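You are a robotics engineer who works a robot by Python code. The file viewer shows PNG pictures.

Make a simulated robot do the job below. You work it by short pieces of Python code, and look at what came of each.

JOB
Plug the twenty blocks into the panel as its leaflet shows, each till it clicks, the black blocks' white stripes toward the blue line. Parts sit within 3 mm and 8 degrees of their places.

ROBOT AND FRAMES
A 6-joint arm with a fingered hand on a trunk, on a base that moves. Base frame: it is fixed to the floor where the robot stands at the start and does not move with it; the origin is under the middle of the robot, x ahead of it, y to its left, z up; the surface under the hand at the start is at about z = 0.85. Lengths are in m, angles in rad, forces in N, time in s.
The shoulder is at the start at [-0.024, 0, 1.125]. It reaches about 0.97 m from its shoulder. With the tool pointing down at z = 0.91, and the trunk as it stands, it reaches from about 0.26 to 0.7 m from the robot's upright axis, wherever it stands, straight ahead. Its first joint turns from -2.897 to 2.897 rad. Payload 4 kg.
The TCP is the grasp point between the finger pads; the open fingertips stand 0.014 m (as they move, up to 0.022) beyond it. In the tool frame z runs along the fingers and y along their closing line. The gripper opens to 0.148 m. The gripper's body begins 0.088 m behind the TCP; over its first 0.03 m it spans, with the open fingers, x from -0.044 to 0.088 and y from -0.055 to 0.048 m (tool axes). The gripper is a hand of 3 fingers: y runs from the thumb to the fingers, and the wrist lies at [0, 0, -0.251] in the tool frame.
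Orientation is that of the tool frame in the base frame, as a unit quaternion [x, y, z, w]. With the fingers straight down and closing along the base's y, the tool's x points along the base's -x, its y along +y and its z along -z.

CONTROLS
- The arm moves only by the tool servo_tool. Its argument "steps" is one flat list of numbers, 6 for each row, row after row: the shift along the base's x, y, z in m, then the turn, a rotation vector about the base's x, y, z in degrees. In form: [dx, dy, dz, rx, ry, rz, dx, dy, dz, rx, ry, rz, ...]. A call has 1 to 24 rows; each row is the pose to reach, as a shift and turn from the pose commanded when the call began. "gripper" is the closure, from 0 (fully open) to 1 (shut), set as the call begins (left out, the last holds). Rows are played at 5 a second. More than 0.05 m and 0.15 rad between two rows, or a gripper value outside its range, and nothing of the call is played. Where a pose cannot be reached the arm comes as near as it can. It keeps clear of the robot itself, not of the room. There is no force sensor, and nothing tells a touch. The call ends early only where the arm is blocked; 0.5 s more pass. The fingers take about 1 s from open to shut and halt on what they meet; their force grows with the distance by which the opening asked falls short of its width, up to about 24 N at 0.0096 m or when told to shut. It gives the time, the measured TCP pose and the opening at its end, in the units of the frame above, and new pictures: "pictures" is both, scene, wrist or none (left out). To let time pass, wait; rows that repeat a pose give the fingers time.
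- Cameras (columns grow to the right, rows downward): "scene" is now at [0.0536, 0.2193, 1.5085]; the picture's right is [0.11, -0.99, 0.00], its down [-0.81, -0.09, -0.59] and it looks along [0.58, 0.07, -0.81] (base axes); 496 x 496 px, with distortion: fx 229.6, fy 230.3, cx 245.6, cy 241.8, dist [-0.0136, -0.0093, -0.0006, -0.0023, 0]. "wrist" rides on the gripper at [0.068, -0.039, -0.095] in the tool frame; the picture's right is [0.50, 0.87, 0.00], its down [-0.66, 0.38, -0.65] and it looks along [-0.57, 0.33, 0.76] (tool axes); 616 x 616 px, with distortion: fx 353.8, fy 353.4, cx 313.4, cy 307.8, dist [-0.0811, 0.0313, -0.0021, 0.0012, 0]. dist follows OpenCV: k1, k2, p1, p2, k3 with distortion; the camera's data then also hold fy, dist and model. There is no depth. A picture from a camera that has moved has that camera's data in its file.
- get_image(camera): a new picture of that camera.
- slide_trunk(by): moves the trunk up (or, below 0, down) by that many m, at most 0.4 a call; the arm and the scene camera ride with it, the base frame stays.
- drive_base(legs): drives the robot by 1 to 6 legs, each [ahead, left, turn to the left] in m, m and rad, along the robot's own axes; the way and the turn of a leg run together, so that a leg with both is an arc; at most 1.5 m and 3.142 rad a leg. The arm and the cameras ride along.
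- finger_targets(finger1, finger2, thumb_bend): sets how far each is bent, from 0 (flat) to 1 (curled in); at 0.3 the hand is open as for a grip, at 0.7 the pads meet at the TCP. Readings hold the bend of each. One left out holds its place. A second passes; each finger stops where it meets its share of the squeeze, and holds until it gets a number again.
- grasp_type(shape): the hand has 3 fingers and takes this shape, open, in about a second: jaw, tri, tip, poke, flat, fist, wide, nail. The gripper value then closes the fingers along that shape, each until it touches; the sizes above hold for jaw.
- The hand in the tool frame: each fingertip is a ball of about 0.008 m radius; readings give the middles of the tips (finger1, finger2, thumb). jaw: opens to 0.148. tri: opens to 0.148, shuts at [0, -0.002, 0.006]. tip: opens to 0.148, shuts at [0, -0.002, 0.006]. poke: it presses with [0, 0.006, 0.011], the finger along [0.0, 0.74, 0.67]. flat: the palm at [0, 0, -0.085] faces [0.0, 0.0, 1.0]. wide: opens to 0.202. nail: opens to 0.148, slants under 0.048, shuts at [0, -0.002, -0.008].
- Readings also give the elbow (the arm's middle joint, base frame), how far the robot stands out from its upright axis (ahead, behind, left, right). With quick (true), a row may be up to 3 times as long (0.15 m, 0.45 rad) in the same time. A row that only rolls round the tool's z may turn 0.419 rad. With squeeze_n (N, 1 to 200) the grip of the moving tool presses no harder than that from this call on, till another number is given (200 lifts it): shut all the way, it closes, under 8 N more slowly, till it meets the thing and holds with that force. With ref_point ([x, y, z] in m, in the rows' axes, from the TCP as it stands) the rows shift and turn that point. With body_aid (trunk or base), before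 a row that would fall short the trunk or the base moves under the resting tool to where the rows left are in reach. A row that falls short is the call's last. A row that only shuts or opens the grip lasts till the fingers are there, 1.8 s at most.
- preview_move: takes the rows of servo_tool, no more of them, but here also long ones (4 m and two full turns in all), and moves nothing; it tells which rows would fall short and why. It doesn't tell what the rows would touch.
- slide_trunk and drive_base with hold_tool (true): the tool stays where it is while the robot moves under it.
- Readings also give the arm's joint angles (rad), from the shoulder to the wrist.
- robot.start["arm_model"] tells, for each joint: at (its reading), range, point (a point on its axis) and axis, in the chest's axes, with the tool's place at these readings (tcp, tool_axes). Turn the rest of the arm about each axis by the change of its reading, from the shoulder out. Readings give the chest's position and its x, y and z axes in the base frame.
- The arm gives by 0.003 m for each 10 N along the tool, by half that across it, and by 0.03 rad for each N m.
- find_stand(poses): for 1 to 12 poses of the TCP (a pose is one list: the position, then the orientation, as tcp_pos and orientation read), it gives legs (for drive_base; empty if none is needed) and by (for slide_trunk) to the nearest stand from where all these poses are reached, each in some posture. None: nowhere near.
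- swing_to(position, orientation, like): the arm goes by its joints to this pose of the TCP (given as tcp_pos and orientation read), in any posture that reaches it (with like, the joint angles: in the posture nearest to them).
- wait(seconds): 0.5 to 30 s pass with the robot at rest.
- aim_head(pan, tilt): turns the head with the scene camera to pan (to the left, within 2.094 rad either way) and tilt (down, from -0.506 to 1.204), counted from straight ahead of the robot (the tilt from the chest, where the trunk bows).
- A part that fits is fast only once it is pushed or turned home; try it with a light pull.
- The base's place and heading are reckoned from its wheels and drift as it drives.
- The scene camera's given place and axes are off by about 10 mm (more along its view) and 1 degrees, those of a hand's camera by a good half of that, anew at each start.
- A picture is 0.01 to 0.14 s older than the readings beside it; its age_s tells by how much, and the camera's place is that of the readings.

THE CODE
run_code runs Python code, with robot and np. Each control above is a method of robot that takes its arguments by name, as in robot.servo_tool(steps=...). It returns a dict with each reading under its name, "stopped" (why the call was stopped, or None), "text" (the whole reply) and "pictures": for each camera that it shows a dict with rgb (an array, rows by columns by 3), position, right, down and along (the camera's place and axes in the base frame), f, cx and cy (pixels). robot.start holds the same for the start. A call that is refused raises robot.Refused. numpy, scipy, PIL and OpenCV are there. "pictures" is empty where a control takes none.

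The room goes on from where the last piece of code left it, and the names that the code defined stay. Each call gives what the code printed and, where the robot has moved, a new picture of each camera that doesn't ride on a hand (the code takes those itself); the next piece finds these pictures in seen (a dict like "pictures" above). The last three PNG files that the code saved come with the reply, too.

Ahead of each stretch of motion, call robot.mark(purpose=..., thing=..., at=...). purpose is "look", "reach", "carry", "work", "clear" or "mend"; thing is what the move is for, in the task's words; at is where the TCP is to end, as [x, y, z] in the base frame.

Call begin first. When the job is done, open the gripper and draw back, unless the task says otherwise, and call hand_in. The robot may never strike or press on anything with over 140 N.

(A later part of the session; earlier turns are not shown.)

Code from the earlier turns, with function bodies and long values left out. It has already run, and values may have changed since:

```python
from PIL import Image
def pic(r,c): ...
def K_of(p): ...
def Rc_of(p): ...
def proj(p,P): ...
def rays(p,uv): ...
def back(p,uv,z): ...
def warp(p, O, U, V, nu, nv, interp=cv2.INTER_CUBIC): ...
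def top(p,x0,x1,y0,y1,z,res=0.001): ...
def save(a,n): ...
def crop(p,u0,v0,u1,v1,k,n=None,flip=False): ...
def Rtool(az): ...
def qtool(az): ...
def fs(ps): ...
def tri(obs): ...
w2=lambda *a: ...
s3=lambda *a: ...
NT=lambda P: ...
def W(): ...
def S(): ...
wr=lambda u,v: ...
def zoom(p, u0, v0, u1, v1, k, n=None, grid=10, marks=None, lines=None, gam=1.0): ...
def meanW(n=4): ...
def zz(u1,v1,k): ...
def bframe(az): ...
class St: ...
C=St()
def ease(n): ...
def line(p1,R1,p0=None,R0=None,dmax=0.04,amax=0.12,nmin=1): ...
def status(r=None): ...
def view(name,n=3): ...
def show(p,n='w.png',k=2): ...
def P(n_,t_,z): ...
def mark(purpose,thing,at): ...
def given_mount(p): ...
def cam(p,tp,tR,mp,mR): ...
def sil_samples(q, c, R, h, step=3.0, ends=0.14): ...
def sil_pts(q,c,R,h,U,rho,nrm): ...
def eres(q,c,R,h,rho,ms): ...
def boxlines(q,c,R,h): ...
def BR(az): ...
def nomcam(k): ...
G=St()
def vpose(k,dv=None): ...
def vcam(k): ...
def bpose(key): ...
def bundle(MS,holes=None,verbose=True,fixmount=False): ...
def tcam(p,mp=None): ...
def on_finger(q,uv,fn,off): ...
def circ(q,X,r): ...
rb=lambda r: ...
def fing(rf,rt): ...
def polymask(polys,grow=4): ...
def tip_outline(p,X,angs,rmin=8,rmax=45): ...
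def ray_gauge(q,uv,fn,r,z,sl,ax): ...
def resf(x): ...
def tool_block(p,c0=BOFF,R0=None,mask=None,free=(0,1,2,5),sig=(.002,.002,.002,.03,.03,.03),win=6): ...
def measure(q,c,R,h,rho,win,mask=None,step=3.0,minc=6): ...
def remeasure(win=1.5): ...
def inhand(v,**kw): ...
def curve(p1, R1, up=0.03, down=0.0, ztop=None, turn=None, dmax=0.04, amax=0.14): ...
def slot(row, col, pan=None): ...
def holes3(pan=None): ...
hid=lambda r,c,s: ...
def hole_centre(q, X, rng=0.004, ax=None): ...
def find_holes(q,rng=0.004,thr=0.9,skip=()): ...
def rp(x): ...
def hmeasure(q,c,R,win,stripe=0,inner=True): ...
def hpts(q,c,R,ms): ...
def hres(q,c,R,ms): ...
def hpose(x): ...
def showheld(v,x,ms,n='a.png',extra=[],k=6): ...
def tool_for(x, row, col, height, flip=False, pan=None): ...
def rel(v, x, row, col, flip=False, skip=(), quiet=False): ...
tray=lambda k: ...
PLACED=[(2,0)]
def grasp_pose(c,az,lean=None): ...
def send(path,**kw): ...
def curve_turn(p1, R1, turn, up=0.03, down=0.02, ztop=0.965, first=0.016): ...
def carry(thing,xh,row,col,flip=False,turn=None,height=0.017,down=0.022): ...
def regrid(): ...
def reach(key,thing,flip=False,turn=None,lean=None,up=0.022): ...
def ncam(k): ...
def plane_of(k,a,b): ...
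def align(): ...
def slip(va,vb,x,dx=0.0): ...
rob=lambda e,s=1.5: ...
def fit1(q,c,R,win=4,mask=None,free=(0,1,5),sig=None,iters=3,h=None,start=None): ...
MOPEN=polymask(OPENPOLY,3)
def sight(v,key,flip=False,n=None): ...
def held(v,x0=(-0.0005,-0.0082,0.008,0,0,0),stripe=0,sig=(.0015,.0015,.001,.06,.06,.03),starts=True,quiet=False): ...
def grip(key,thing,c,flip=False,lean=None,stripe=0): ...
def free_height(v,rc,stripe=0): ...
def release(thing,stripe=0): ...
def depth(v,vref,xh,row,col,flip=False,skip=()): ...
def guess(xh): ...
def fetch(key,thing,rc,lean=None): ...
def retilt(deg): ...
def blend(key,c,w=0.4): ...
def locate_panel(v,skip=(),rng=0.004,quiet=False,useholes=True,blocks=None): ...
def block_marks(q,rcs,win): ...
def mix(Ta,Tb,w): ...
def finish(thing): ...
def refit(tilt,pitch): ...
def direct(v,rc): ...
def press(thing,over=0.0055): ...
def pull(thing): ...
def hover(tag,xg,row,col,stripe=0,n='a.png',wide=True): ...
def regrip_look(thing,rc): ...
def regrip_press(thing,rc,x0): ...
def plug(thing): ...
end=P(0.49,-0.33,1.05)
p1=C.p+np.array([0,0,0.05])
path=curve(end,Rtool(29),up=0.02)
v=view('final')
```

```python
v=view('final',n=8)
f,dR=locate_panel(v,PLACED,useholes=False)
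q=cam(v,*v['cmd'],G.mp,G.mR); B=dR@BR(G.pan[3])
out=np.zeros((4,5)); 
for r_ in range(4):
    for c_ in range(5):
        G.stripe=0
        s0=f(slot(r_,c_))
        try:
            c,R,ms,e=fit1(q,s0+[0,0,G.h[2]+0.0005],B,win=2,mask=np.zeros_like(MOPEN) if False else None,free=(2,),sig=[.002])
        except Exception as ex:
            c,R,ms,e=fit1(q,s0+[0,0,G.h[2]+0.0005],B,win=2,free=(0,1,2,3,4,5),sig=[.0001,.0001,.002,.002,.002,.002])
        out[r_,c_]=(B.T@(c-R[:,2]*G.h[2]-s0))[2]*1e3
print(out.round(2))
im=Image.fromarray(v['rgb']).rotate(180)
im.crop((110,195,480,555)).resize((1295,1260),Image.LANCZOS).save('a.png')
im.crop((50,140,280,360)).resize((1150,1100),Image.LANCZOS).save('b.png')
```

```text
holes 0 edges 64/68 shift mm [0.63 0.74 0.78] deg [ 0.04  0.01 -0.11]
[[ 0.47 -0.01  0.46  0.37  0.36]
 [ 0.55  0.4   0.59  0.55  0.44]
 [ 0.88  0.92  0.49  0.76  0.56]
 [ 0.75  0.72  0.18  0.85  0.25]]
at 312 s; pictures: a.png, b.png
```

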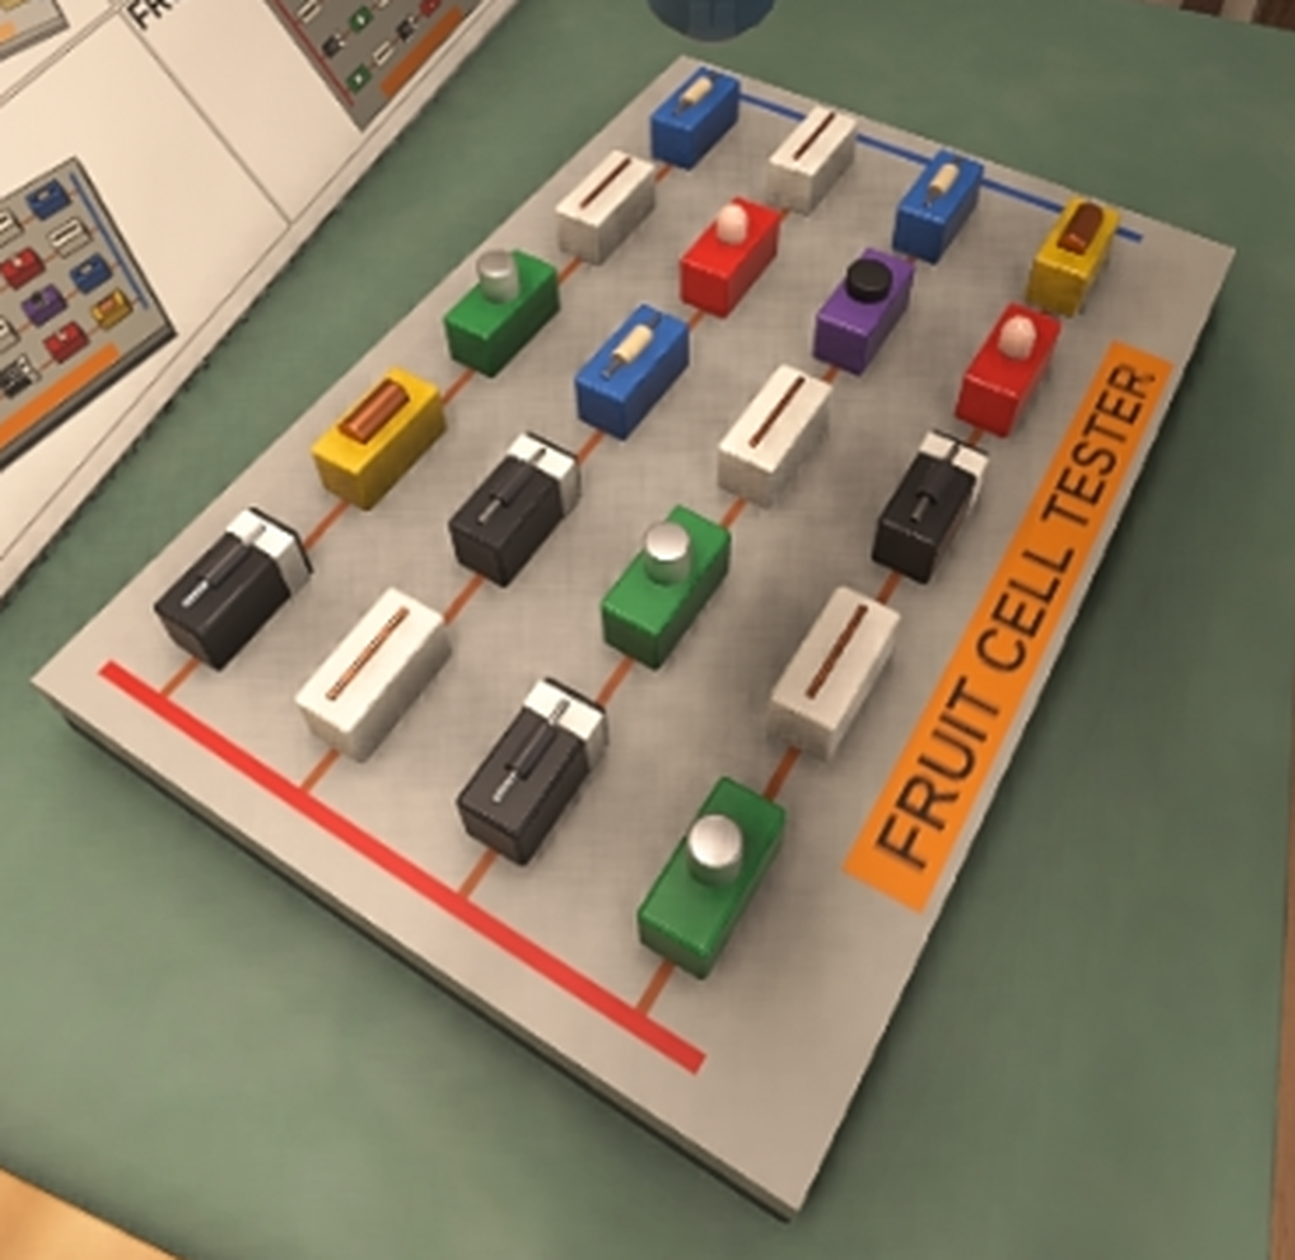

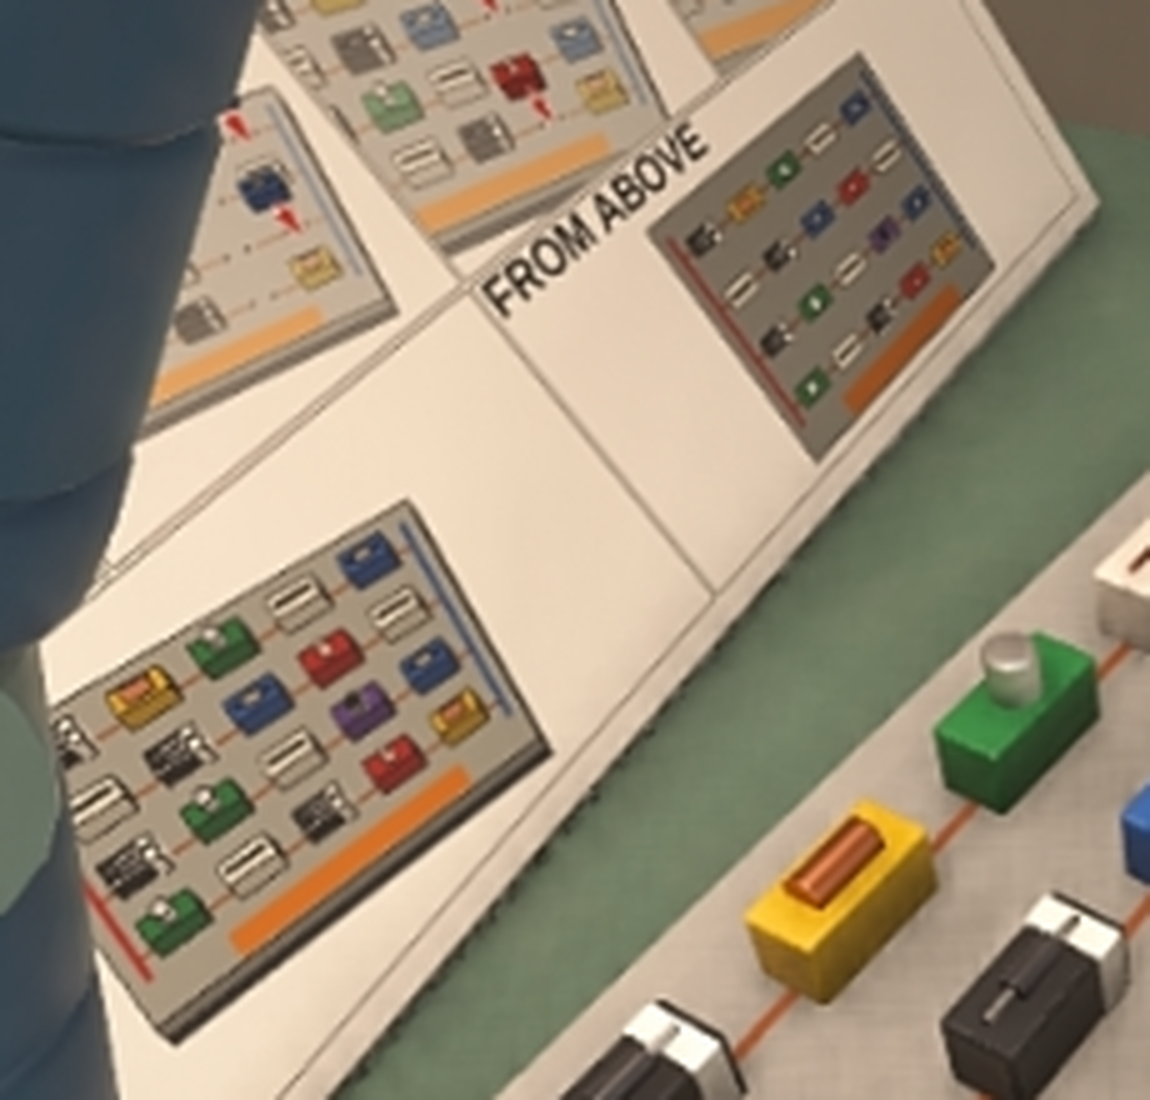

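Request:
hand_in()

```text
Handed in.
```

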